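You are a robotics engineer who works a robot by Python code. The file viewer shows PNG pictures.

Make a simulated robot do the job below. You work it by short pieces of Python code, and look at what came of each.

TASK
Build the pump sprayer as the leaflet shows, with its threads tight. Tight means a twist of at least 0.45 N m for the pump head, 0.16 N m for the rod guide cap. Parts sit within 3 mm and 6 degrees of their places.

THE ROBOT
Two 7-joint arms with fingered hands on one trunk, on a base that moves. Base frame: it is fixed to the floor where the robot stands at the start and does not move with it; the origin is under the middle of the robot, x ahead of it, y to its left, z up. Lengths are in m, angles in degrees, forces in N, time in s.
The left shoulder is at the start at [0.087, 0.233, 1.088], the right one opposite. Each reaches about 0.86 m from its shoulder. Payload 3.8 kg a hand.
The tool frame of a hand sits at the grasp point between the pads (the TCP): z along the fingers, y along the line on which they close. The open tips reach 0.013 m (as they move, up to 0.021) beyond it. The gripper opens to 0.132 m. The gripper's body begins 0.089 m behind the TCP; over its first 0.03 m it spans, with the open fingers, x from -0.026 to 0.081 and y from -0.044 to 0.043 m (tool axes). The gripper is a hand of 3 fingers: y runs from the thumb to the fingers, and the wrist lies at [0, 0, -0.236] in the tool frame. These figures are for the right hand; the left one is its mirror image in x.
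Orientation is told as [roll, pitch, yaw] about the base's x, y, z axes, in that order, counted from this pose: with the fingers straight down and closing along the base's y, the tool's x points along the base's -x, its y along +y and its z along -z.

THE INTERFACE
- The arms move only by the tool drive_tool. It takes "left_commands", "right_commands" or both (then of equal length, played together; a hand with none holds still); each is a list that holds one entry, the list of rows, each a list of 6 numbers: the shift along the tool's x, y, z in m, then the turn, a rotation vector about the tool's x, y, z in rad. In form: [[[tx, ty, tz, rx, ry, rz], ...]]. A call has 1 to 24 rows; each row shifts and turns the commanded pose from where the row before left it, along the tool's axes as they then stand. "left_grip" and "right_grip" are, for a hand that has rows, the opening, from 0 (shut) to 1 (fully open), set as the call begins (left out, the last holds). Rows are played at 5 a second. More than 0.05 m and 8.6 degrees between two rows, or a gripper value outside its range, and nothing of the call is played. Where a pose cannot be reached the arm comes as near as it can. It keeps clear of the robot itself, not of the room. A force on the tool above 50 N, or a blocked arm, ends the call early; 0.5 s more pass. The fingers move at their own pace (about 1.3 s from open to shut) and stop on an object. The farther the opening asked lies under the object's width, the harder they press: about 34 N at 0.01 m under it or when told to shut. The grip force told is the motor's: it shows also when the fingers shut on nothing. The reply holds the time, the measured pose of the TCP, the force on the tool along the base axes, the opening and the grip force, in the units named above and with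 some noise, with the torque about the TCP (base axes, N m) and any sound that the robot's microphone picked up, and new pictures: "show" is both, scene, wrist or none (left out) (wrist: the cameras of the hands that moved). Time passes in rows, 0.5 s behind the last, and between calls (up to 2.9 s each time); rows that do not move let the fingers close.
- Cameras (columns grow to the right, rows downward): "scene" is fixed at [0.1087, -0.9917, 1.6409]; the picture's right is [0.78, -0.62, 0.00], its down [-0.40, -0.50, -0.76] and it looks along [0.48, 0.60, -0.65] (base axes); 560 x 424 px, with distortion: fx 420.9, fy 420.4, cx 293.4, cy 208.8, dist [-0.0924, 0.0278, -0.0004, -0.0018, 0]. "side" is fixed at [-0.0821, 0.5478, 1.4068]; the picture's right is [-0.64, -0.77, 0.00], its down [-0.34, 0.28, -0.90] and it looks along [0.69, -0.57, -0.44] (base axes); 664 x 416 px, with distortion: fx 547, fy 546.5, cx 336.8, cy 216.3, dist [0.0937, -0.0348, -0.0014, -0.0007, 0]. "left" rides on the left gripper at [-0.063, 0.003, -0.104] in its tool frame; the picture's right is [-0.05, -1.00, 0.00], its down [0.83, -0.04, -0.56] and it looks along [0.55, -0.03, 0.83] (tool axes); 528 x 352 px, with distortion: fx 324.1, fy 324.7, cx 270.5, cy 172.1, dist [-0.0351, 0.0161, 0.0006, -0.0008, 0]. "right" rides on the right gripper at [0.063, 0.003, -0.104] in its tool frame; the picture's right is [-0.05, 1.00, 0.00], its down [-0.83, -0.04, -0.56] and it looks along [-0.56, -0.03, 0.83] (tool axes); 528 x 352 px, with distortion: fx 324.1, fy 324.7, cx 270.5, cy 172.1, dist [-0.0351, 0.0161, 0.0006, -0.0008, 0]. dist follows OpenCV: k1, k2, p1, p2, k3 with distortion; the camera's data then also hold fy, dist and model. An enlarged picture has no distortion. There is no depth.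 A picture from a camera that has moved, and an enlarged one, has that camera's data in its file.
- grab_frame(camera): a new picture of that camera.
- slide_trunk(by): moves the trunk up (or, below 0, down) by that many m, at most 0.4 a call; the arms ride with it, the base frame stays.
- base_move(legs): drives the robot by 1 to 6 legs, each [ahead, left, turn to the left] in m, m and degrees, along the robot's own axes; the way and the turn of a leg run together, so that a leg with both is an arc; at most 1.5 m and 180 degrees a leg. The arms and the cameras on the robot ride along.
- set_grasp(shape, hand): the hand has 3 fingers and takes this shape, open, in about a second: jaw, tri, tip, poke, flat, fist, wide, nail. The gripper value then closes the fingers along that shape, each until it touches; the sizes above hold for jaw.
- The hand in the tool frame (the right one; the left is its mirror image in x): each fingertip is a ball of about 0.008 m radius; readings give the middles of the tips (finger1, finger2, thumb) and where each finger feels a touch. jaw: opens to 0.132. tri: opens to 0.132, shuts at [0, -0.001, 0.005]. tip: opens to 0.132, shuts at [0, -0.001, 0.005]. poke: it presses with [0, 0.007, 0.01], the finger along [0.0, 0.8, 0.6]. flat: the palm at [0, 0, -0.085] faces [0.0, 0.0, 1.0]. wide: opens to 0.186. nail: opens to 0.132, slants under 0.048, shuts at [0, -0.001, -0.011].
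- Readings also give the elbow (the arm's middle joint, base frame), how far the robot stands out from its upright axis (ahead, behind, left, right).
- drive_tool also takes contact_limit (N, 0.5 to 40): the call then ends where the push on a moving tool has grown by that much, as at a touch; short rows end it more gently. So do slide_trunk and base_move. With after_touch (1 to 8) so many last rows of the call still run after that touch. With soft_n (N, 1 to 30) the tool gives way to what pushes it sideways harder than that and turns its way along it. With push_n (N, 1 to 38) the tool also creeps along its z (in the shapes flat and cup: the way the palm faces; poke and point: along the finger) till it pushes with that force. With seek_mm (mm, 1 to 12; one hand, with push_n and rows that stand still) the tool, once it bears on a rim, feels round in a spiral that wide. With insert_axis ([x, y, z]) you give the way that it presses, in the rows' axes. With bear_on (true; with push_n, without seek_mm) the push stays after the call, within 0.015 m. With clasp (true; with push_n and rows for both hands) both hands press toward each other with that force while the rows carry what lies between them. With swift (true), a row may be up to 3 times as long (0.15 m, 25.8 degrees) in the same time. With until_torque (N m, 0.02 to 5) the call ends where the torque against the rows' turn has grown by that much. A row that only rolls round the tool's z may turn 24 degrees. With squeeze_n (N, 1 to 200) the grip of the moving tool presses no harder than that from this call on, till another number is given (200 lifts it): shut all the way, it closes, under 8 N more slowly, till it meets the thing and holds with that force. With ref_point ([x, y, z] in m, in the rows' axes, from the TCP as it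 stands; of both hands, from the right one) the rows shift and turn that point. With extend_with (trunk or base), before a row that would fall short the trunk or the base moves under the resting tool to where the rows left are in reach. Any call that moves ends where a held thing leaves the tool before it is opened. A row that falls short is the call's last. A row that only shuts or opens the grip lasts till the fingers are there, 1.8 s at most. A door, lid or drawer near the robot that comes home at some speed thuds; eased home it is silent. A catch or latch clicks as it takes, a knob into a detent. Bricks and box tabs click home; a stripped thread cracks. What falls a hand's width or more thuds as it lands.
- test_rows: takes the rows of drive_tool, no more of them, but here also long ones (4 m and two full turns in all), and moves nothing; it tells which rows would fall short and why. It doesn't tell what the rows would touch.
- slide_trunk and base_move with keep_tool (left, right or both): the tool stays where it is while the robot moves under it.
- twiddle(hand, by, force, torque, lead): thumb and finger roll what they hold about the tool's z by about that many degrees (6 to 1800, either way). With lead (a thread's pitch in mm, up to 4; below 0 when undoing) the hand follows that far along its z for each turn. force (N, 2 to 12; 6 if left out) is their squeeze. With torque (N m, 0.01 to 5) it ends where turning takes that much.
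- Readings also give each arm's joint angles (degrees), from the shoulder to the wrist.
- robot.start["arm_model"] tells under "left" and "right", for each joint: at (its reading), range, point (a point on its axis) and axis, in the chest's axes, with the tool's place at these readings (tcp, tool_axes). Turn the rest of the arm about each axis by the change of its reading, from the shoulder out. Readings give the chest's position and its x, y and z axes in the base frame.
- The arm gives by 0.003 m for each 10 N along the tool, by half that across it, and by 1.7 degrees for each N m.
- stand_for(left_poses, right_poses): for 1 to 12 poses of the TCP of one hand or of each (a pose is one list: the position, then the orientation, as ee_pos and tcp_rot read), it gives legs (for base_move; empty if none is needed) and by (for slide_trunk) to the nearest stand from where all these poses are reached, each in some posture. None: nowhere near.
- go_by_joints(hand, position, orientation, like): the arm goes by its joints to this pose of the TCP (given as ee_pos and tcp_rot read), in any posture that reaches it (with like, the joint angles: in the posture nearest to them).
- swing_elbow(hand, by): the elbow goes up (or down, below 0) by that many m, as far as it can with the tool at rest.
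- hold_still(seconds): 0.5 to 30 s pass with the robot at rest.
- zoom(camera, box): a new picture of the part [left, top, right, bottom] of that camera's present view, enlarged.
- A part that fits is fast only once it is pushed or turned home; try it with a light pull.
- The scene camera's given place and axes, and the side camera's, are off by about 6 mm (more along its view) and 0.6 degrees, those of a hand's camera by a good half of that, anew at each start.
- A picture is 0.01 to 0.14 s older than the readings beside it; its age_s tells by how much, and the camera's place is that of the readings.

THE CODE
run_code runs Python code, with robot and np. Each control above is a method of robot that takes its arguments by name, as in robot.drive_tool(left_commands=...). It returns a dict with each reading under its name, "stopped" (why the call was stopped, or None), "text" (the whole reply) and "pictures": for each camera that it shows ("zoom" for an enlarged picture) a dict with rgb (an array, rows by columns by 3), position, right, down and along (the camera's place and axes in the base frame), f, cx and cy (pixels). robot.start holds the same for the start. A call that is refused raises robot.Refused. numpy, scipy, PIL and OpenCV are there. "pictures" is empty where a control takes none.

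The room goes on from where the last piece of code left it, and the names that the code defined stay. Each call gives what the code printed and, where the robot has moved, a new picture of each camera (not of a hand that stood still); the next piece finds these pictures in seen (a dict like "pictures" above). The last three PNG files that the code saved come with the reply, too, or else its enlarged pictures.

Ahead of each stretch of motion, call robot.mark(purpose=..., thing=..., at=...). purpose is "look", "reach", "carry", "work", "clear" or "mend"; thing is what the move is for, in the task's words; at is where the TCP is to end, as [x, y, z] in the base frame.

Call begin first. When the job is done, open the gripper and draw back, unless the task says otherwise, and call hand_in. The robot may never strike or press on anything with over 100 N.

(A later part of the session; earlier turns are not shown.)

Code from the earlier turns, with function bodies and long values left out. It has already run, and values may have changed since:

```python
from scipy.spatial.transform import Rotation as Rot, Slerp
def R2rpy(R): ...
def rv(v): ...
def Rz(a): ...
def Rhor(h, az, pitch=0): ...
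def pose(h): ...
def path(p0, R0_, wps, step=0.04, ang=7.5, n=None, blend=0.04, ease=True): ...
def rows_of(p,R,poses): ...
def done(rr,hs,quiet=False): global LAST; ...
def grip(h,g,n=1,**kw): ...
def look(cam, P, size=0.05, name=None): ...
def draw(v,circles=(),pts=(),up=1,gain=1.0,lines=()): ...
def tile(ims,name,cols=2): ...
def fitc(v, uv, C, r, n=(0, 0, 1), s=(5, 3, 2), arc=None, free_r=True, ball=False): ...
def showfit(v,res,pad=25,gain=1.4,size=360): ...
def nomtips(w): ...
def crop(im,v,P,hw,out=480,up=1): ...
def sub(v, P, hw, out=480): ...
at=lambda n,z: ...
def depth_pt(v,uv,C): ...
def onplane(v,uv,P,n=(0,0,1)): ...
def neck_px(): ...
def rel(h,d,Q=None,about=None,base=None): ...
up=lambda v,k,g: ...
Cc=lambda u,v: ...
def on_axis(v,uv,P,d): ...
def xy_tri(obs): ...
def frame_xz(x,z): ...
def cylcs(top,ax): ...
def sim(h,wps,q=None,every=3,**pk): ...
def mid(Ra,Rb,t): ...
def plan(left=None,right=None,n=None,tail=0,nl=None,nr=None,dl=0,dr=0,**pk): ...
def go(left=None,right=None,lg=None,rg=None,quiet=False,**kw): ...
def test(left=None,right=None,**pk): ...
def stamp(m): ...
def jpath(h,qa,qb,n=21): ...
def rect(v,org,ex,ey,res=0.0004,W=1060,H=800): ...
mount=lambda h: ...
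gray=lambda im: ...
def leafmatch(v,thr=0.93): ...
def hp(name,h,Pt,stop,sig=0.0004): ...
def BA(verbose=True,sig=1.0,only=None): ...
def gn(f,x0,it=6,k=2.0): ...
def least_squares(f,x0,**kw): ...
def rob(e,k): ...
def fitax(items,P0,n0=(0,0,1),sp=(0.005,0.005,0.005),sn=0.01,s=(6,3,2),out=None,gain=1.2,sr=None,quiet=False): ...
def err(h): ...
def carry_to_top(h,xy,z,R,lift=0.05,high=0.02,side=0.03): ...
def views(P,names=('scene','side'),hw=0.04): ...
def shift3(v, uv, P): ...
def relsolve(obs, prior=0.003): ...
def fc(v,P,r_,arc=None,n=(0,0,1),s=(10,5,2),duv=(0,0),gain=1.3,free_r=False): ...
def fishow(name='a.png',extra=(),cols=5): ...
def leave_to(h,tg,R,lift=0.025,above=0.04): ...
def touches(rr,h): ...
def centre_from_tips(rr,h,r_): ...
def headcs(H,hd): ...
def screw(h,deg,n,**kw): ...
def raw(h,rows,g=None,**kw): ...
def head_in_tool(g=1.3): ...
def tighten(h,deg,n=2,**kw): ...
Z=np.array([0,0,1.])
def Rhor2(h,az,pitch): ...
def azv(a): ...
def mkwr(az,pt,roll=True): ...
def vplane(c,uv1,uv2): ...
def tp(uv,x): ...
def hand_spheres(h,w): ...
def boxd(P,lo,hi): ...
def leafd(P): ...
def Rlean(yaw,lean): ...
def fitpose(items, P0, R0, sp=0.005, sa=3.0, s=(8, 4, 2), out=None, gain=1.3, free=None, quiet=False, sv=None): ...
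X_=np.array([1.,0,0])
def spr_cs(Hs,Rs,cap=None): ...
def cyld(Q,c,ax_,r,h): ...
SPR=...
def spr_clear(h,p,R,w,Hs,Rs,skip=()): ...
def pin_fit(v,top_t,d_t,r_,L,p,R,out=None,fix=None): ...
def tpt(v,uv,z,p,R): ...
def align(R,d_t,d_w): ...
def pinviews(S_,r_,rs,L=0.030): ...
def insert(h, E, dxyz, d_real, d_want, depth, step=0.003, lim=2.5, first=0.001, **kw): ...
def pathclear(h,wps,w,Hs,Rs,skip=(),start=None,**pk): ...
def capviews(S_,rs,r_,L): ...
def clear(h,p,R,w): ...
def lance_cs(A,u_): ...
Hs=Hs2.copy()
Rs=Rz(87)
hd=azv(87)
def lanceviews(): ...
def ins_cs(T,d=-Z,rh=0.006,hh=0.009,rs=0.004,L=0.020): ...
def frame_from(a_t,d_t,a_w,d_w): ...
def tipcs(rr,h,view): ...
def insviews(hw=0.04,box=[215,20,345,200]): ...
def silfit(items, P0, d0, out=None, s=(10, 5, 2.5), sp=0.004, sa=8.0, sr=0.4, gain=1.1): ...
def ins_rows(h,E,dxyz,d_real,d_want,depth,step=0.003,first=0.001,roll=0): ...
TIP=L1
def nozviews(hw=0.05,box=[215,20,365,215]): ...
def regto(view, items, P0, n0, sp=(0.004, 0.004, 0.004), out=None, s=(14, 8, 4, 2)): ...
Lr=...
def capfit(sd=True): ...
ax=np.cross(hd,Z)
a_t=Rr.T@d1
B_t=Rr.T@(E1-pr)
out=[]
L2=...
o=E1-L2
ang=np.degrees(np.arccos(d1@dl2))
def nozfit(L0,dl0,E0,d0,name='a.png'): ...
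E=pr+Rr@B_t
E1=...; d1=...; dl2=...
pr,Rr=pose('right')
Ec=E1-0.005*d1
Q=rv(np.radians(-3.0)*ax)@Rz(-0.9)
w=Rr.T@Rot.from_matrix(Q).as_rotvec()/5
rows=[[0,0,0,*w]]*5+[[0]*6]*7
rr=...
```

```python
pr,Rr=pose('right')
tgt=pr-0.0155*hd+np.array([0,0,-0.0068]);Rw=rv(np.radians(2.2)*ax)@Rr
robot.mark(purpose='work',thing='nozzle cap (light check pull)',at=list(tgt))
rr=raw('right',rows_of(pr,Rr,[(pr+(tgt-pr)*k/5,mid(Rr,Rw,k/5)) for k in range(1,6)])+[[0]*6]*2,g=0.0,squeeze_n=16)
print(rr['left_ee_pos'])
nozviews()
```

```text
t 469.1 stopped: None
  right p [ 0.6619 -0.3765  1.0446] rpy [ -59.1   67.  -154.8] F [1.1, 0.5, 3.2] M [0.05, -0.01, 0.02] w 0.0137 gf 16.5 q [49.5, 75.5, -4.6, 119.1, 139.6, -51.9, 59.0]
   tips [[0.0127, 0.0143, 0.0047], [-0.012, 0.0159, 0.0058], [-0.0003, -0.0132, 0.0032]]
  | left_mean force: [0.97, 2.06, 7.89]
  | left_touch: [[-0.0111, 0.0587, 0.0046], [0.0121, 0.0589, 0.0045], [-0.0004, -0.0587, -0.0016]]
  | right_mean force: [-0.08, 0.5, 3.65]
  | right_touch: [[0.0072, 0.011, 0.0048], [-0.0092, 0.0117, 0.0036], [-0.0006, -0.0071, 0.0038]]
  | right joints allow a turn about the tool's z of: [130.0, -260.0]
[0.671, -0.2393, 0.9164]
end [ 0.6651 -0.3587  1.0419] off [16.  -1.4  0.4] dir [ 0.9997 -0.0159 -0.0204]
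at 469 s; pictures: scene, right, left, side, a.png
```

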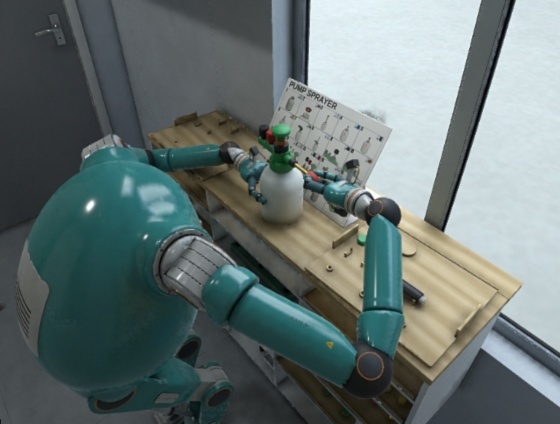

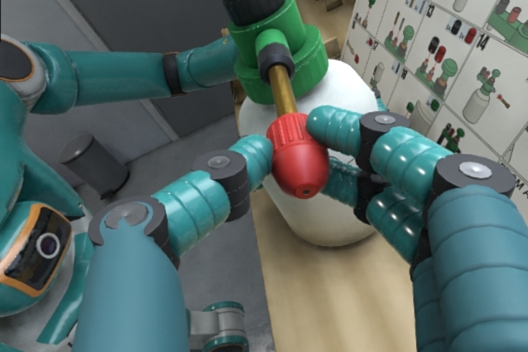

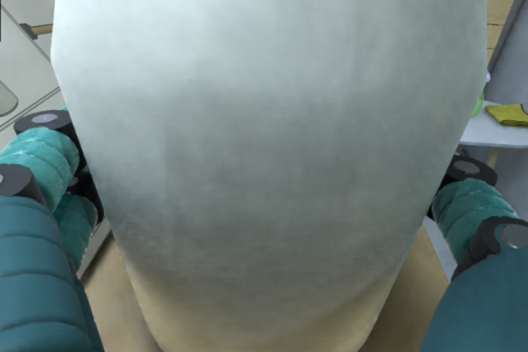

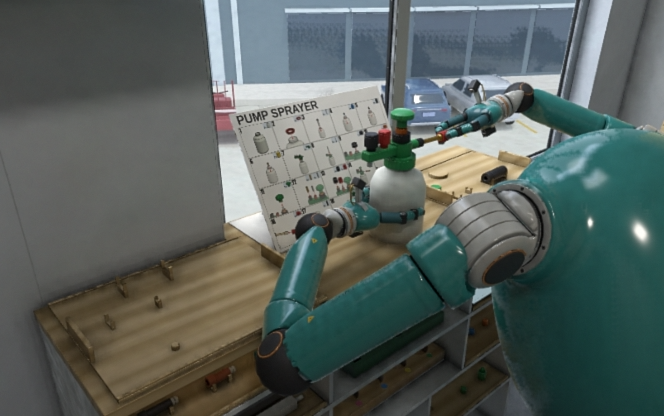

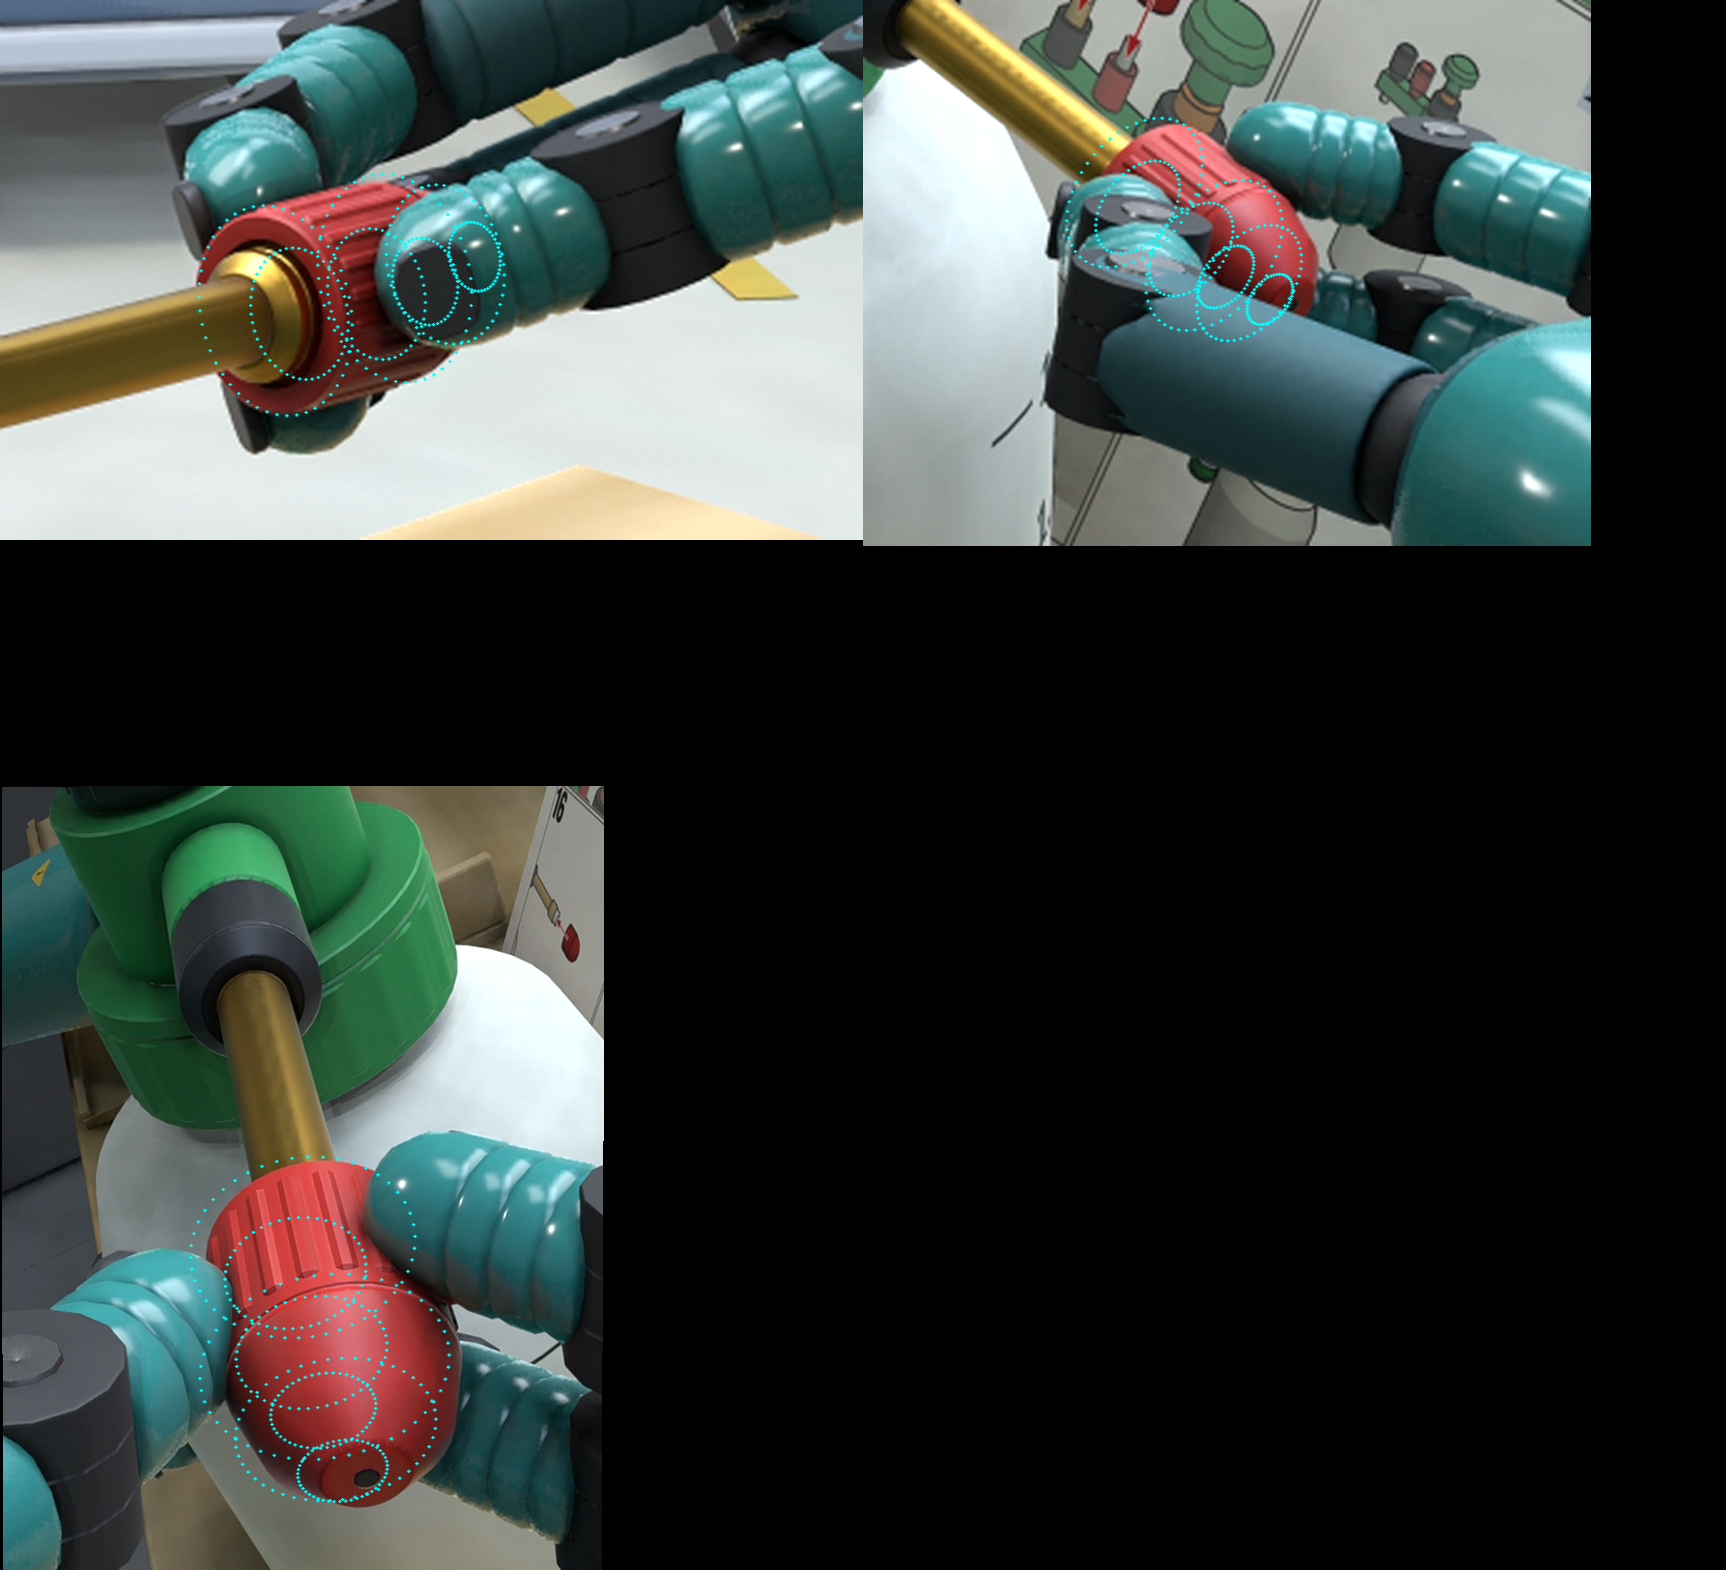

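```python
pr,Rr=pose('right')
tgt=pr-0.0027*hd+np.array([0,0,0.0008])
rr=raw('right',rows_of(pr,Rr,[(pr+(tgt-pr)*k/2,Rr) for k in range(1,3)])+[[0]*6]*2)
look('side',TIP,0.035,'sdC');look('side',Hs-0.04*Z,0.16,'sdD');look('scene',Hs-0.04*Z,0.16,'scD')
tile([draw('sdC',gain=1.3),draw('sdD',spr_cs(Hs,Rs),gain=1.3),draw('scD',spr_cs(Hs,Rs),gain=1.3)],'a.png',3)
```

```text
t 470.0 stopped: None
  right p [ 0.6635 -0.3795  1.0427] rpy [ -58.8   66.8 -154.6] F [0.9, 2.2, 1.5] M [0.02, -0.02, -0.01] w 0.0136 gf 16.6 q [49.0, 75.6, -4.1, 118.9, 139.8, -52.3, 58.7]
   tips [[0.0127, 0.0143, 0.0047], [-0.012, 0.0159, 0.0058], [-0.0003, -0.0132, 0.0032]]
  | left_mean force: [0.78, 0.45, 8.36]
  | left_touch: [[-0.0116, 0.0597, 0.0051], [0.0124, 0.0589, 0.0048], [0.0004, -0.0579, -0.0022]]
  | right_mean force: [0.49, 3.35, 1.59]
  | right_touch: [[0.0076, 0.0109, 0.0045], [-0.0084, 0.0123, 0.0041], [-0.0015, -0.0076, 0.004]]
  | right joints allow a turn about the tool's z of: [130.0, -260.0]
at 470 s; pictures: scene, side, a.png
```

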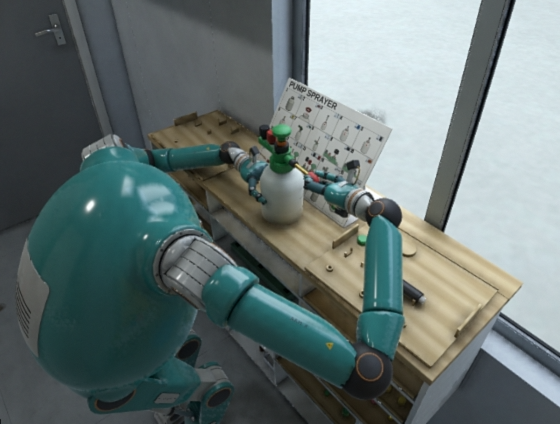

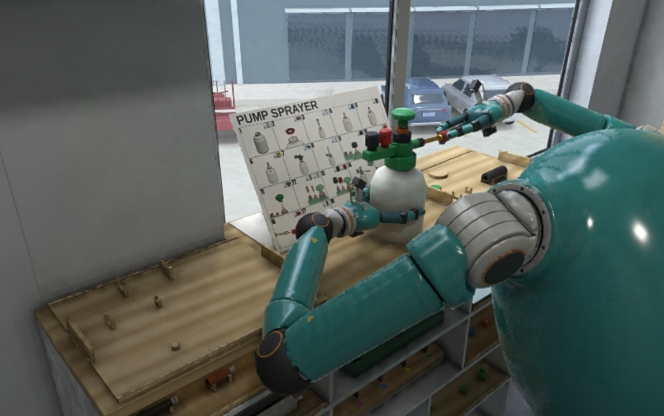

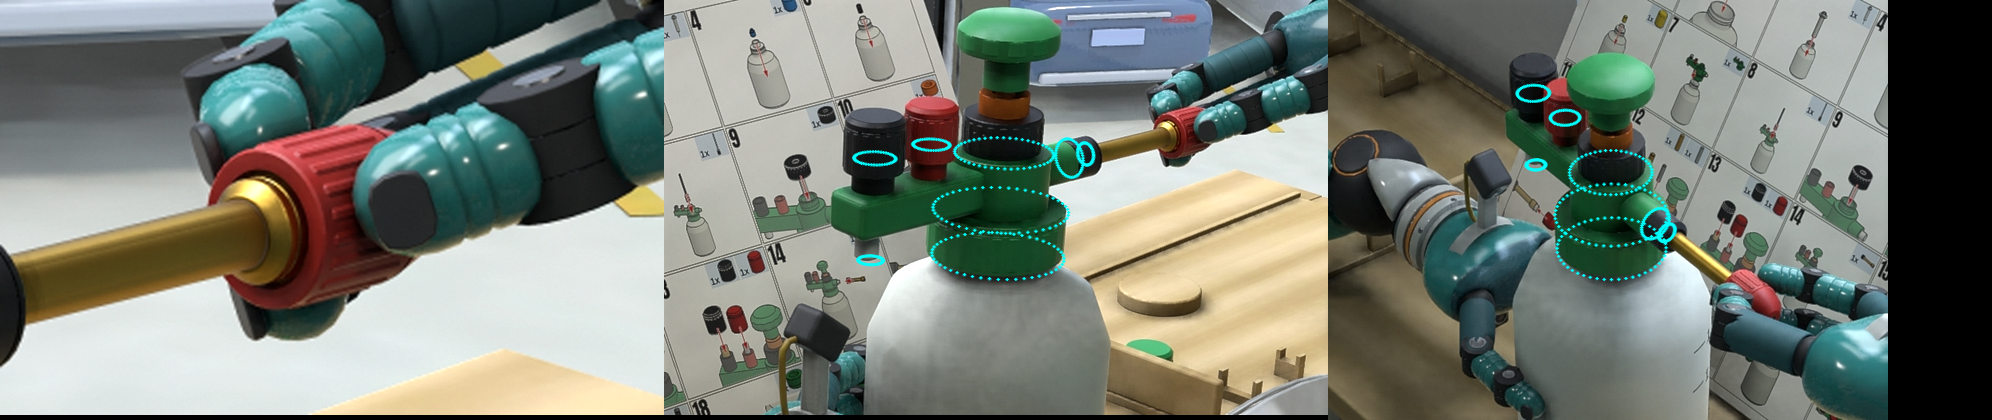

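```python
out=[]
look('side',Hs-0.02*Z+0.035*hd,0.085,'sdE');look('scene',Hs-0.02*Z+0.035*hd,0.085,'scE')
def armlines(Hs,Rs,x0=0.03,x1=0.095,w=0.012,z0=-0.038,z1=-0.017):
    P=lambda x,y,z:Hs+Rs@np.array([x,y,z]);L=[]
    for y in (-w,w):
        for z in (z0,z1): L.append((P(x0,y,z),P(x1,y,z)))
        L.append((P(x1,y,z0),P(x1,y,z1)))
    for z in (z0,z1): L.append((P(x1,-w,z),P(x1,w,z)))
    return L
H0=Hs+np.array([0.001,0.002,-0.0005])
tile([draw('sdE',spr_cs(H0,Rs),lines=armlines(H0,Rs),gain=1.4,up=1.5),draw('scE',spr_cs(H0,Rs),lines=armlines(H0,Rs),gain=1.5,up=1.5)],'a.png')
SPR['noz']=([-0.1325,0,-0.0255],X_,0.012,0.0165)
def Rarm(az): 
    x=azv(az);return np.stack([x,np.cross(-Z,x),-Z],1)
xs=0.062
def gp(az,H=H0): return H+xs*azv(az)+np.array([0,0,-0.0225])+0.0*Z
pl,Rl=pose('left')
WL=[(pl+[0,0.07,0.012],Rhor('left',-88,10)),(np.array([0.677,-0.125,1.0]),Rhor('left',-91,45)),(gp(87)+[0.001,0.015,0.03],Rhor('left',-93,82)),(gp(87),Rarm(87))]
pathclear('left',WL[:2],0.132,H0,Rs);pathclear('left',WL[2:],0.05,H0,Rs,start=WL[1])
turn=[(gp(a),Rarm(a)) for a in np.linspace(87,-100,13)[1:]]
sim('left',WL+turn);t=test(left=WL);t=test(left=WL+turn)
```

```text
left {'bottle': 1, 'sh1': 24, 'under': 18, 'arm': 21}
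left {'collar': 22, 'knob': 15, 'red': 14, 'black': 10, 'under': 20, 'arm': 12}
0 [ 0.672 -0.218  0.921] [  47.   56.  -21.  116.  -54.   43. -152.] elbow [0.44 0.22 0.88] wrist [0.66 0.02 0.94] err 0.0
3 [ 0.674 -0.153  0.955] [  55.   73.  -18.  116.  -52.   55. -142.] elbow [0.45 0.26 0.98] wrist [0.67 0.06 1.05] err 0.0
6 [ 0.677 -0.13   1.   ] [  79.   78.  -26.  114.  -59.   74. -125.] elbow [0.5  0.24 1.05] wrist [0.68 0.04 1.17] err 0.0
9 [ 0.676 -0.15   1.044] [ 107.   67.  -39.  108.  -67.   97. -109.] elbow [0.57 0.17 1.11] wrist [ 0.68 -0.06  1.26] err 0.0
12 [ 0.677 -0.178  1.053] [ 122.   53.  -51.  100.  -72.  112. -104.] elbow [0.61 0.09 1.16] wrist [ 0.68 -0.17  1.29] err 0.0
15 [ 0.697 -0.188  1.044] [ 122.   49.  -53.   95.  -76.  114. -126.] elbow [0.61 0.07 1.15] wrist [ 0.7  -0.19  1.28] err 0.0
18 [ 0.716 -0.202  1.044] [ 123.   46.  -54.   89.  -78.  114. -151.] elbow [0.62 0.05 1.15] wrist [ 0.72 -0.2   1.28] err 0.0
21 [ 0.729 -0.222  1.044] [ 123.   42.  -54.   87.  -81.  114. -171.] elbow [0.62 0.03 1.15] wrist [ 0.72 -0.22  1.28] err 13.9
22 [ 0.731 -0.229  1.044] [ 122.   41.  -52.   91.  -81.  114. -171.] elbow [0.63 0.03 1.14] wrist [ 0.7  -0.23  1.27] err 39.0
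23 [ 0.732 -0.237  1.044] [ 121.   40.  -51.   95.  -82.  114. -171.] elbow [0.63 0.02 1.14] wrist [ 0.67 -0.24  1.27] err 63.8
24 [ 0.733 -0.245  1.044] [ 121.   39.  -50.   98.  -82.  114. -171.] elbow [0.63 0.02 1.14] wrist [ 0.65 -0.25  1.27] err 88.1
25 [ 0.732 -0.253  1.044] [ 121.   38.  -49.  102.  -82.  114. -171.] elbow [0.63 0.01 1.13] wrist [ 0.63 -0.26  1.27] err 111.9
26 [ 0.731 -0.261  1.044] [ 121.   36.  -49.  106.  -82.  114. -171.] elbow [0.63 0.   1.13] wrist [ 0.61 -0.26  1.26] err 135.2
27 [ 0.728 -0.268  1.044] [ 121.   35.  -48.  109.  -81.  114. -171.] elbow [ 0.63 -0.    1.13] wrist [ 0.58 -0.27  1.26] err 157.8
28 [ 0.724 -0.275  1.044] [ 122.   34.  -48.  113.  -81.  114. -171.] elbow [ 0.63 -0.01  1.13] wrist [ 0.56 -0.27  1.26] err 179.7
29 [ 0.72  -0.282  1.044] [ 122.   32.  -48.  116.  -81.  114. -171.] elbow [ 0.63 -0.02  1.13] wrist [ 0.53 -0.28  1.25] err 200.9
30 [ 0.715 -0.288  1.044] [ 123.   30.  -48.  120.  -80.  114. -171.] elbow [ 0.63 -0.03  1.14] wrist [ 0.51 -0.28  1.25] err 221.3
31 [ 0.709 -0.293  1.044] [ 123.   29.  -47.  124.  -79.  114. -171.] elbow [ 0.63 -0.04  1.14] wrist [ 0.48 -0.28  1.24] err 240.9
32 [ 0.702 -0.297  1.044] [ 124.   27.  -47.  128.  -78.  114. -171.] elbow [ 0.63 -0.05  1.14] wrist [ 0.45 -0.27  1.24] err 259.5
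33 [ 0.695 -0.301  1.044] [ 125.   25.  -47.  133.  -77.  114. -171.] elbow [ 0.63 -0.06  1.14] wrist [ 0.43 -0.26  1.23] err 277.0
34 [ 0.688 -0.304  1.044] [ 127.   23.  -46.  137.  -76.  114. -171.] elbow [ 0.63 -0.07  1.15] wrist [ 0.4  -0.25  1.22] err 293.4
35 [ 0.68  -0.305  1.044] [ 128.   21.  -46.  143.  -75.  114. -171.] elbow [ 0.62 -0.09  1.15] wrist [ 0.37 -0.24  1.21] err 308.3
36 [ 0.672 -0.306  1.044] [ 130.   17.  -45.  143.  -71.  114. -171.] elbow [ 0.61 -0.11  1.16] wrist [ 0.35 -0.24  1.22] err 322.5
37 [ 0.664 -0.306  1.044] [ 132.   14.  -43.  143.  -68.  114. -171.] elbow [ 0.61 -0.13  1.17] wrist [ 0.33 -0.24  1.22] err 336.9
38 [ 0.661 -0.305  1.044] [ 133.   12.  -41.  143.  -66.  114. -171.] elbow [ 0.6  -0.14  1.17] wrist [ 0.32 -0.24  1.22] err 343.5
14 rows; every row is in reach
left fingertips at the last pose, as now bent (base frame): [[0.737, -0.198, 1.035], [0.738, -0.174, 1.035], [0.61, -0.18, 1.036]]
39 rows; left hand would fall short: row 14, 15, 16, 17, 18, 19, 20, 21, 22, 23, 24 (row 14: joint 6, 7 at its end (1 is at the shoulder); short by 0.009 m and 8.0 degrees; another posture of the arm reaches the last pose; with extend_with the robot looks for a place from which the rows are in reach)
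left fingertips at the last pose, as now bent (base frame): [[0.598, -0.283, 1.035], [0.594, -0.307, 1.035], [0.722, -0.317, 1.035]]
at 470 s; pictures: scene, side, a.png
```

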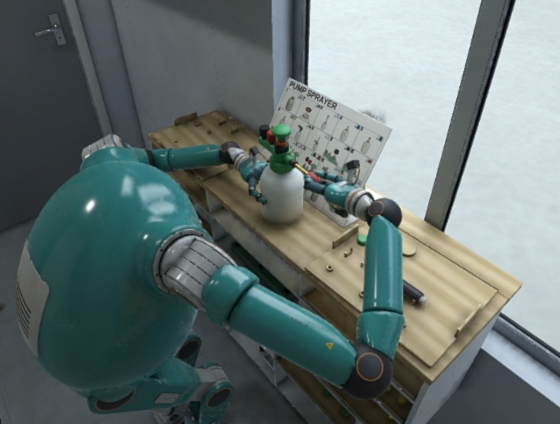

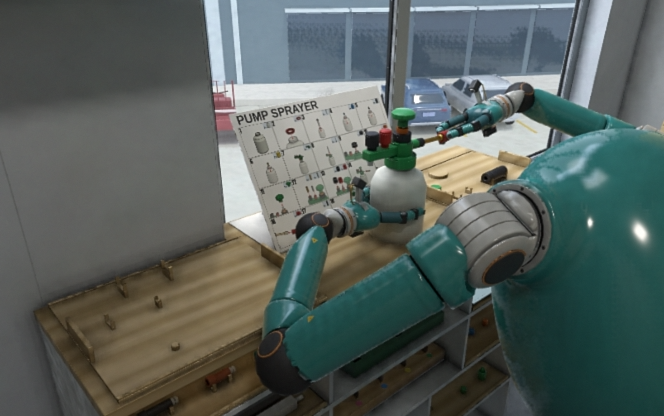

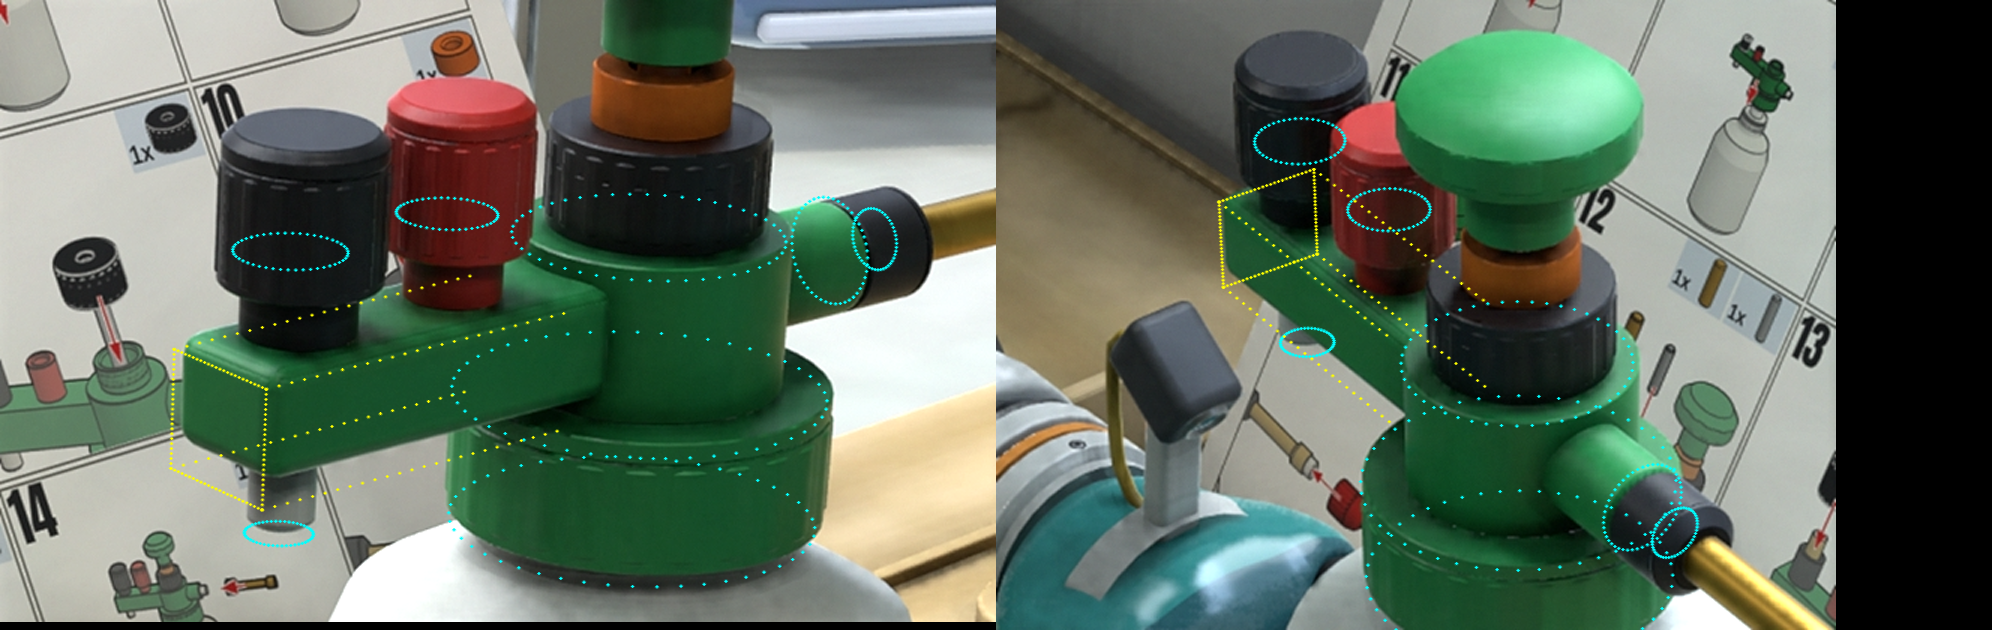

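```python
H0=Hs+np.array([0.0008,0.001,0])
def Rarm(az): 
    x=-azv(az);return np.stack([x,np.cross(-Z,x),-Z],1)
def gp(az,H=None): return (H0 if H is None else H)+xs*azv(az)+np.array([0,0,-0.0243+0.0045])
pl,Rl=pose('left')
WL=[(np.array([0.672,-0.165,0.927]),Rhor('left',-88,8)),(np.array([0.668,-0.105,0.99]),Rhor('left',-90,32)@Rz(-45)),(np.array([0.67,-0.125,1.075]),Rhor('left',-93,66)@Rz(-120)),(gp(87)+[0,0.006,0.05],Rhor('left',-93,86)@Rz(-175)),(gp(87)+[0,0,0.028],Rarm(87))]
print(Rot.from_matrix(WL[-2][1].T@WL[-1][1]).magnitude()*57.3)
pathclear('left',WL[:2],0.132,H0,Rs);pathclear('left',WL[1:],0.132,H0,Rs,start=WL[0]);pathclear('left',WL[2:]+[(gp(87),Rarm(87))],0.05,H0,Rs,start=WL[1])
turn=[(gp(a),Rarm(a)) for a in np.linspace(87,-100,13)[1:]]
sim('left',WL+[(gp(87),Rarm(87))]+turn,every=5);t=test(left=WL);t=test(left=WL+[(gp(87),Rarm(87))]+turn)
S0=np.array([0.7146,-0.6205,0.8643])
def hnd_cs(S,u,L=0.095): return [(S,0.0135,u),(S,0.0065,u),(S+0.015*u,0.0138,u),(S+L*u,0.0138,u),(S+(L+0.010)*u,0.008,u)]
u0=np.array([0.05,-1,0]);u0/=np.linalg.norm(u0)
look('scene',S0+0.05*u0,0.08,'scH');look('side',S0+0.05*u0,0.08,'sdH')
tile([draw(sub(v,S0+0.05*u0,0.07,640),hnd_cs(S0,u0),gain=1.3) for v in ('RL2','R11','scT','sdH','scH')],'a.png',3)
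```

```text
6.402802740424624
left {'bottle': 2, 'under': 20, 'arm': 22}
left {'red': -4, 'black': -8, 'arm': 15}
left {'collar': 23, 'knob': 23, 'red': 12, 'black': -9, 'under': 18, 'arm': -2}
0 [ 0.672 -0.218  0.92 ] [  47.   56.  -21.  116.  -54.   43. -153.] elbow [0.44 0.21 0.88] wrist [0.66 0.02 0.94] err 0.0
5 [ 0.67  -0.133  0.961] [  50.   80.  -17.  118.  -44.   51. -124.] elbow [0.43 0.28 1.  ] wrist [0.66 0.09 1.05] err 0.0
10 [ 0.668 -0.109  1.005] [ 72.  91. -28. 118. -46.  60. -79.] elbow [0.44 0.28 1.09] wrist [0.66 0.08 1.15] err 0.0
15 [ 0.669 -0.118  1.045] [ 99.  85. -39. 116. -58.  77. -26.] elbow [0.49 0.24 1.12] wrist [0.65 0.02 1.24] err 0.0
20 [ 0.671 -0.133  1.078] [119.  73. -51. 106. -60.  95.  15.] elbow [0.54 0.19 1.16] wrist [ 0.67 -0.05  1.3 ] err 0.0
25 [ 0.673 -0.166  1.093] [132.  62. -62. 100. -63. 103.  56.] elbow [0.57 0.12 1.21] wrist [ 0.67 -0.13  1.33] err 0.0
30 [ 0.688 -0.186  1.047] [132.  54. -68.  97. -67. 104.  60.] elbow [0.59 0.08 1.2 ] wrist [ 0.69 -0.19  1.28] err 0.0
35 [ 0.72  -0.209  1.047] [130.  48. -66.  87. -72. 107.  19.] elbow [0.61 0.05 1.19] wrist [ 0.72 -0.21  1.28] err 0.0
40 [ 0.733 -0.246  1.047] [130.  40. -64.  79. -76. 108. -19.] elbow [0.62 0.01 1.18] wrist [ 0.73 -0.25  1.28] err 0.0
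45 [ 0.72  -0.283  1.047] [131.  35. -62.  77. -77. 109. -52.] elbow [ 0.62 -0.02  1.18] wrist [ 0.72 -0.28  1.28] err 0.0
50 [ 0.688 -0.305  1.047] [130.  32. -59.  81. -77. 110. -82.] elbow [ 0.62 -0.03  1.17] wrist [ 0.69 -0.3   1.28] err 0.0
54 [ 0.66  -0.306  1.047] [ 129.   32.  -56.   87.  -76.  111. -102.] elbow [ 0.62 -0.03  1.17] wrist [ 0.66 -0.31  1.28] err 0.0
29 rows; every row is in reach
left fingertips at the last pose, as now bent (base frame): [[0.611, -0.169, 1.066], [0.609, -0.193, 1.066], [0.738, -0.188, 1.067]]
55 rows; every row is in reach
left fingertips at the last pose, as now bent (base frame): [[0.72, -0.33, 1.038], [0.725, -0.307, 1.038], [0.596, -0.296, 1.039]]
at 470 s; pictures: scene, side, a.png
```

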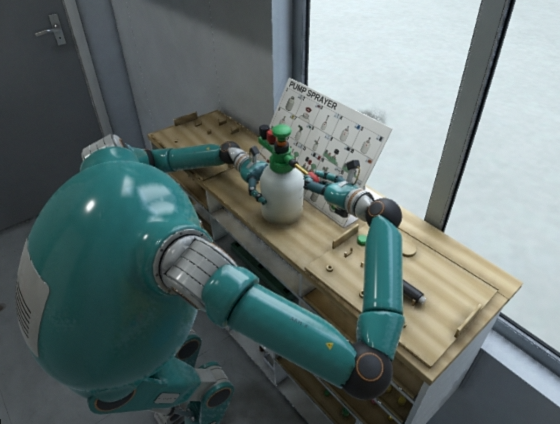

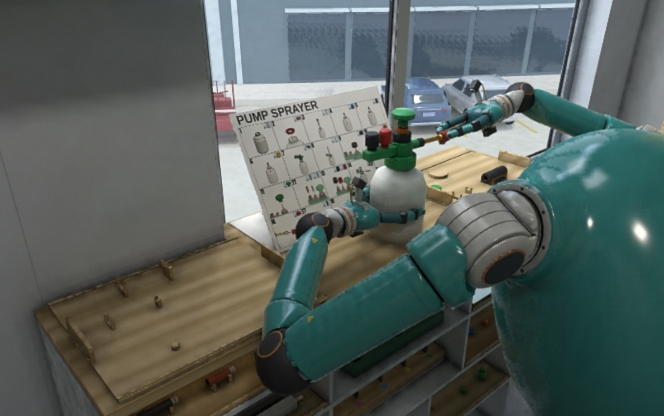

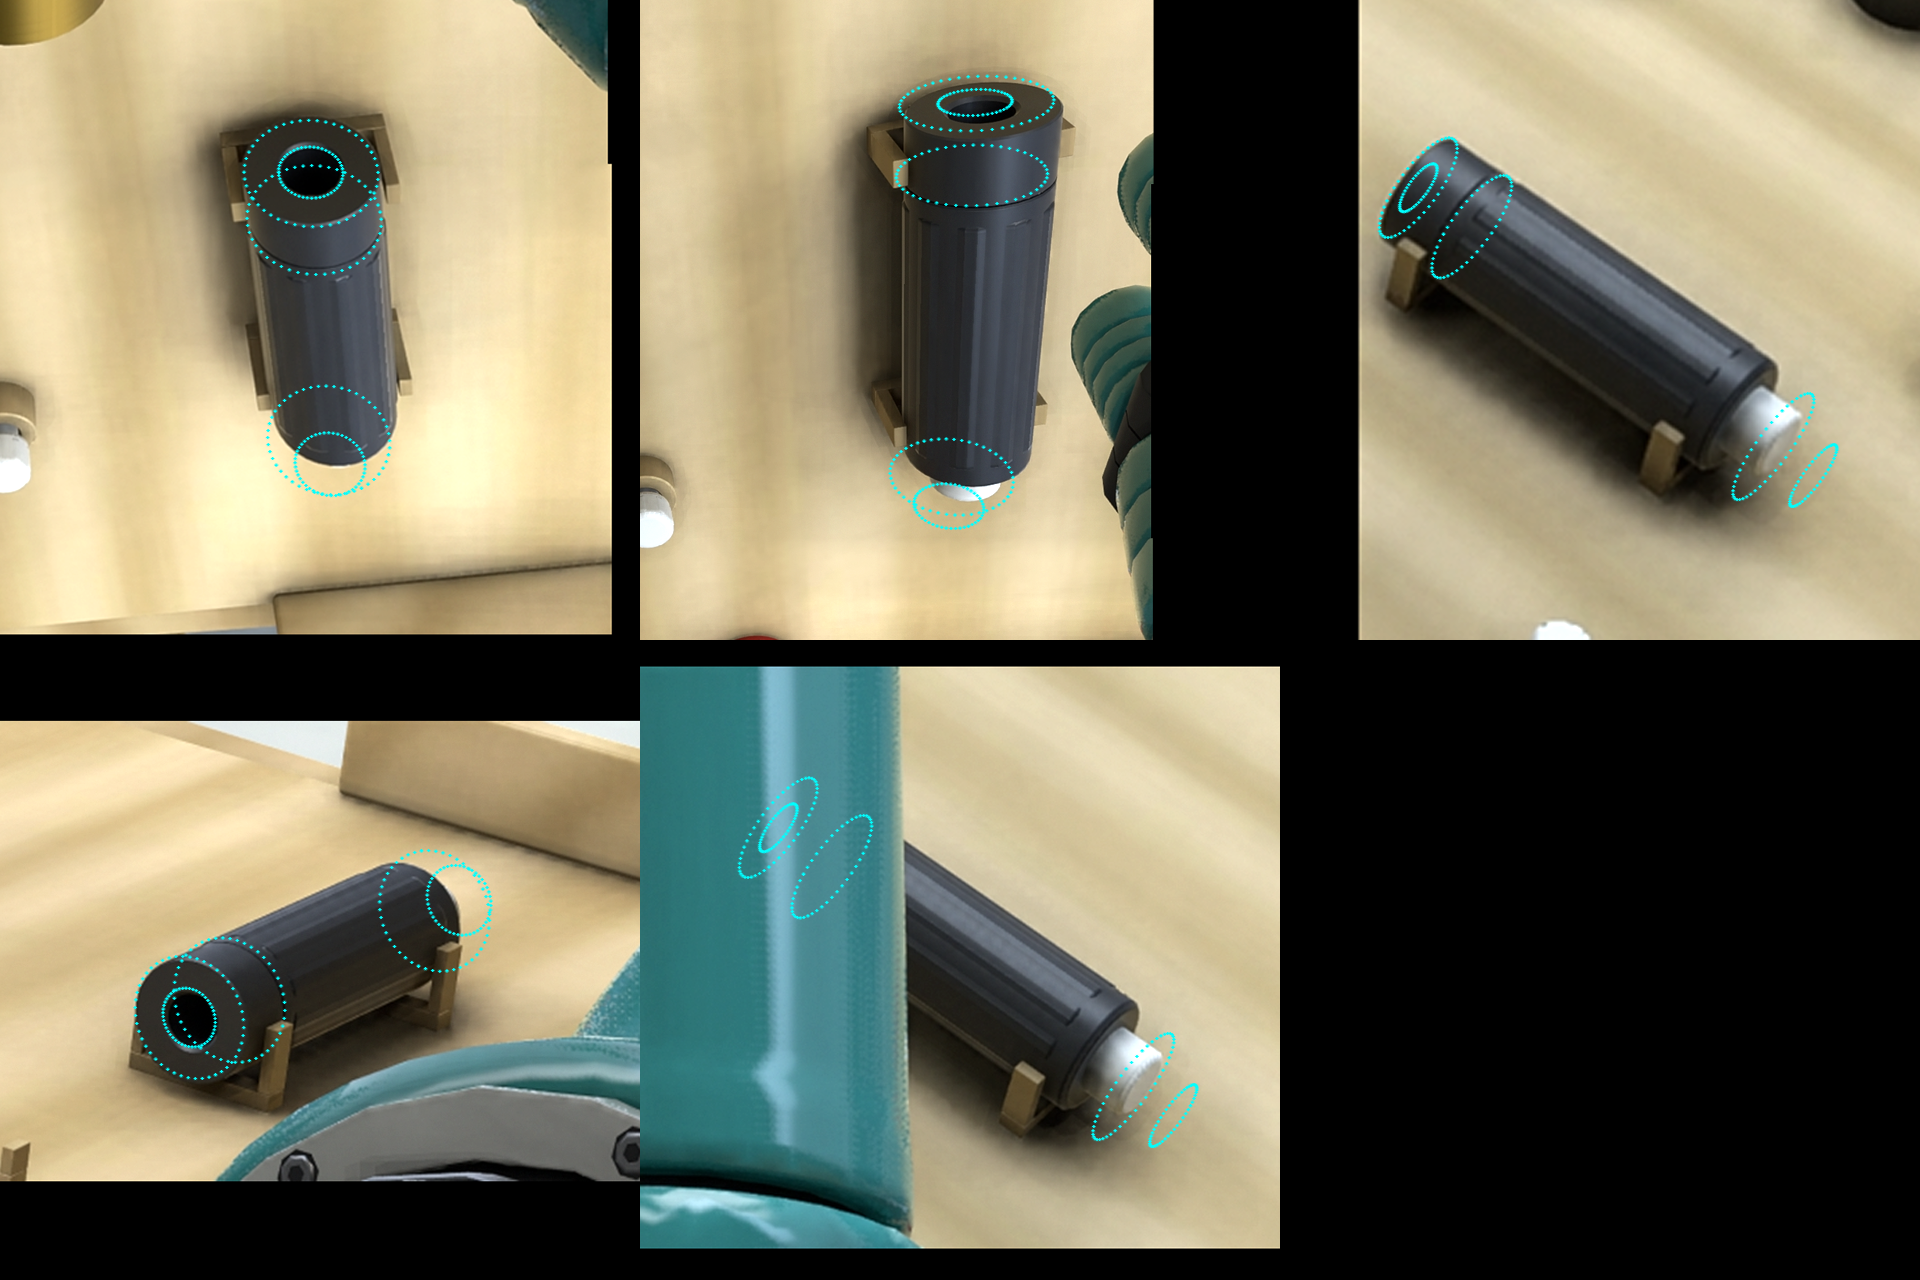

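```python
u0=azv(-85.7);out=[]
Sa,ua=silfit([('RL2',0.02,0.065,0.0138,(1,-1)),('scT',0.02,0.062,0.0138,(1,)),('sdH',0.02,0.07,0.0138,(1,))],S0,u0,out=out,sa=2)
th=6
a_t=np.cos(np.radians(th))*X_-np.sin(np.radians(th))*Z   # socket direction in the tool frame
Rp=frame_from(a_t,np.array([0,1.,0]),-u0,np.cross(-Z,-u0));print(R2rpy(Rp),Rp[:,2])
c_t=np.array([0,0.0008,0.0045]);Ch=S0+0.040*u0;pp=Ch-Rp@c_t
pr,Rr=pose('right');pl,Rl=pose('left')
WR=[(pr-0.045*hd+[0,0,0.002],Rr),(pr+[0.02,-0.15,-0.025],mid(Rr,Rp,0.45)),(pp+[0,0.004,0.052],Rp)]
pathclear('right',WR,0.045,H0,Rs);sim('right',WR)
WL=[(np.array([0.672,-0.165,0.927]),Rhor('left',-88,8)),(np.array([0.668,-0.105,0.99]),Rhor('left',-90,30)@Rz(-40)),(np.array([0.67,-0.112,1.085]),Rhor('left',-93,62)@Rz(-115)),(gp(87)+[0,0.025,0.068],Rhor('left',-93,82)@Rz(-162)),(gp(87)+[0,0.002,0.055],Rarm(87)),(gp(87)+[0,0,0.030],Rarm(87))]
psL=path(pl,Rl,WL,ang=8.2,blend=0.03);print(len(psL))
for i,(p,R) in enumerate(psL):
    w=0.132 if i<12 else 0.05
    D=spr_clear('left',p,R,w,H0,Rs);D.update(clear('left',p,R,w));k=min(D,key=D.get);print(i,p.round(3),k,round(D[k]*1000),end=' | ')
```

```text
axis [ 0.715  -0.6205  0.8628] [ 0.0636 -0.998   0.0039] dr [0.56] err [0.0, -0.0, 0.3, -0.0]
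[  0.   -6.  -85.7] [ 0.0078 -0.1042 -0.9945]
right {'lance': 18, 'lend': 15, 'ins': 17, 'noz': 11}
0 [ 0.662 -0.401  1.044] [ 45.  76.   0. 117. 142. -56.  57.] elbow [ 0.42 -0.79  0.99] wrist [ 0.65 -0.63  1.09] err 0.0
3 [ 0.671 -0.472  1.033] [ 51.  84.  -1. 106. 140. -76.  52.] elbow [ 0.42 -0.8   1.04] wrist [ 0.67 -0.68  1.15] err 0.0
6 [ 0.684 -0.531  1.014] [ 67.  87. -12.  98. 128. -94.  48.] elbow [ 0.45 -0.79  1.07] wrist [ 0.7  -0.68  1.2 ] err 0.0
9 [ 0.699 -0.589  0.972] [  75.   86.  -21.   97.  111. -105.   40.] elbow [ 0.46 -0.78  1.08] wrist [ 0.71 -0.66  1.2 ] err 0.0
12 [ 0.714 -0.647  0.927] [  77.   85.  -29.  101.   92. -108.   32.] elbow [ 0.47 -0.78  1.08] wrist [ 0.71 -0.64  1.16] err 0.0
13 [ 0.717 -0.656  0.921] [  77.   85.  -31.  102.   88. -108.   31.] elbow [ 0.47 -0.78  1.08] wrist [ 0.71 -0.63  1.16] err 0.0
28
0 [ 0.672 -0.218  0.92 ] bottle 6 | 1 [ 0.672 -0.182  0.925] bottle 23 | 2 [ 0.672 -0.159  0.934] bottle 38 | 3 [ 0.671 -0.148  0.945] bottle 43 | 4 [ 0.67  -0.137  0.956] leaf 50 | 5 [ 0.669 -0.127  0.967] leaf 57 | 6 [ 0.669 -0.116  0.978] arm 51 | 7 [ 0.668 -0.108  0.989] arm 46 | 8 [ 0.668 -0.106  0.999] arm 39 | 9 [ 0.668 -0.106  1.009] arm 30 | 10 [ 0.669 -0.107  1.018] black 20 | 11 [ 0.669 -0.108  1.028] black 10 | 12 [ 0.669 -0.109  1.038] arm 7 | 13 [ 0.669 -0.109  1.047] black 6 | 14 [ 0.669 -0.11   1.057] black 3 | 15 [ 0.67  -0.111  1.067] black 2 | 16 [ 0.67  -0.111  1.076] black 3 | 17 [ 0.67  -0.114  1.084] black 6 | 18 [ 0.671 -0.12   1.09 ] black 7 | 19 [ 0.671 -0.127  1.095] black 10 | 20 [ 0.672 -0.134  1.1  ] black 12 | 21 [ 0.673 -0.142  1.104] black 16 | 22 [ 0.674 -0.149  1.109] black 19 | 23 [ 0.674 -0.156  1.113] black 23 | 24 [ 0.674 -0.165  1.112] black 22 | 25 [ 0.674 -0.174  1.106] black 17 | 26 [ 0.674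 -0.182  1.093] black 11 | 27 [ 0.674 -0.183  1.077] black 11 |
at 470 s; pictures: none, as the robot has not moved
```

```python
WL=[(np.array([0.672,-0.165,0.927]),Rhor('left',-88,8)),(np.array([0.668,-0.088,0.99]),Rhor('left',-90,30)@Rz(-40)),(np.array([0.67,-0.086,1.09]),Rhor('left',-93,62)@Rz(-115)),(gp(87)+[0,0.03,0.072],Rhor('left',-93,82)@Rz(-162)),(gp(87)+[0,0.002,0.058],Rarm(87)),(gp(87)+[0,0,0.030],Rarm(87))]
psL=path(pl,Rl,WL,ang=8.0,blend=0.03);nL=len(psL)
mn=1
for i,(p,R) in enumerate(psL):
    w=0.132 if i<12 else 0.052
    D=spr_clear('left',p,R,w,H0,Rs);D.update(clear('left',p,R,w));k=min(D,key=D.get);print(i,k,round(D[k]*1000),end=' | ')
    if i>1: mn=min(mn,D[k])
# first rows: ease off the bottle while the fingers open
pre=[(pl+np.array([0,0.0003,0.0018]),Rl),(pl+np.array([0,0.001,0.002]),Rl),(pl+np.array([0,0.008,0.003]),Rl)]
rowsL=rows_of(pl,Rl,pre+psL)
psR=path(pr,Rr,WR,blend=0.03,n=18)
rowsR=[[0.]*6]*2+rows_of(pr,Rr,psR);rowsR+= [[0.]*6]*(len(rowsL)-len(rowsR))
F=lambda rows:[[[float(x) for x in r_] for r_ in rows]]
print(len(rowsL),max(np.linalg.norm(r_[3:]) for r_ in rowsL)*57.3,max(np.linalg.norm(r_[:3]) for r_ in rowsL),mn)
t=test(left=WL,right=WR,ang=8.0,blend=0.03)
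k=10
if 'every row is in reach' in t['text'] and mn>0.008:
    robot.mark(purpose='reach',thing="pump head's arm (left), handle (right)",at=list(gp(87)))
    rr=done(robot.drive_tool(left_commands=F(rowsL[:k]),right_commands=F(rowsR[:k]),left_grip=1.0,right_grip=0.37),['left','right'])
    if not rr['stopped']:
        rr=done(robot.drive_tool(left_commands=F(rowsL[k:]),right_commands=F(rowsR[k:]),left_grip=0.39),['left','right'])
```

```text
0 bottle 6 | 1 bottle 24 | 2 bottle 40 | 3 leaf 44 | 4 leaf 50 | 5 leaf 57 | 6 arm 56 | 7 arm 52 | 8 arm 45 | 9 arm 35 | 10 black 28 | 11 black 18 | 12 arm 28 | 13 black 27 | 14 black 26 | 15 black 25 | 16 black 27 | 17 black 28 | 18 black 24 | 19 black 21 | 20 black 21 | 21 black 22 | 22 black 24 | 23 black 26 | 24 black 25 | 25 black 20 | 26 black 13 | 27 black 12 | 31 7.950689345968364 0.03786572460850233 0.012153859813879349
28 rows; every row is in reach
left fingertips at the last pose, as now bent (base frame): [[0.61, -0.169, 1.068], [0.609, -0.193, 1.068], [0.737, -0.188, 1.069]]
right fingertips at the last pose, as now bent (base frame): [[0.731, -0.643, 0.912], [0.734, -0.667, 0.915], [0.705, -0.657, 0.916]]
t 472.5 stopped: None
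  left p [ 0.6671 -0.1026  0.9768] rpy [-46.9 -48.9 -33.4] F [0.3, 0.1, -0.6] M [-0.02, -0.01, -0.03] w 0.1318 gf 0.0 q [52.2, 86.1, -16.0, 115.1, -39.6, 57.5, -117.0]
   tips [[-0.0112, 0.0745, 0.0047], [0.0126, 0.074, 0.005], [0.0002, -0.0753, 0.0041]]
  right p [ 0.6801 -0.516   1.019 ] rpy [ -14.2   44.2 -106.4] F [0.3, 0.7, -0.1] M [-0.02, -0.01, 0.01] w 0.0498 gf 0.1 q [62.9, 86.4, -9.5, 99.6, 132.3, -89.6, 48.7]
   tips [[0.0113, 0.0314, 0.0053], [-0.0125, 0.0328, 0.0051], [0.001, -0.0343, 0.004]]
  | left joints allow a turn about the tool's z of: [80.0, -310.0]
  | right joints allow a turn about the tool's z of: [130.0, -230.0]
t 477.2 stopped: None
  left p [ 0.6731 -0.1857  1.0729] rpy [ 0.3 -0.2 87.1] F [0.1, -0.4, 1.0] M [-0.02, 0.01, -0.03] w 0.051 gf 0.0 q [139.4, 56.8, -74.2, 97.4, -61.3, 102.1, 72.4]
   tips [[-0.0116, 0.033, 0.0049], [0.0118, 0.0335, 0.0048], [0.0, -0.0347, 0.0035]]
  right p [ 0.7167 -0.6548  0.9181] rpy [  0.   -5.6 -85.4] F [0.1, -0.6, 0.4] M [0.01, 0.0, -0.01] w 0.0498 gf 0.2 q [79.1, 87.1, -35.0, 102.0, 90.1, -105.7, 30.5]
   tips [[0.0113, 0.0314, 0.0053], [-0.0125, 0.0328, 0.0051], [0.001, -0.0343, 0.004]]
  | left joints allow a turn about the tool's z of: [250.0, -110.0]
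  | right joints allow a turn about the tool's z of: [140.0, -200.0]
at 477 s; pictures: scene, right, left, side
```

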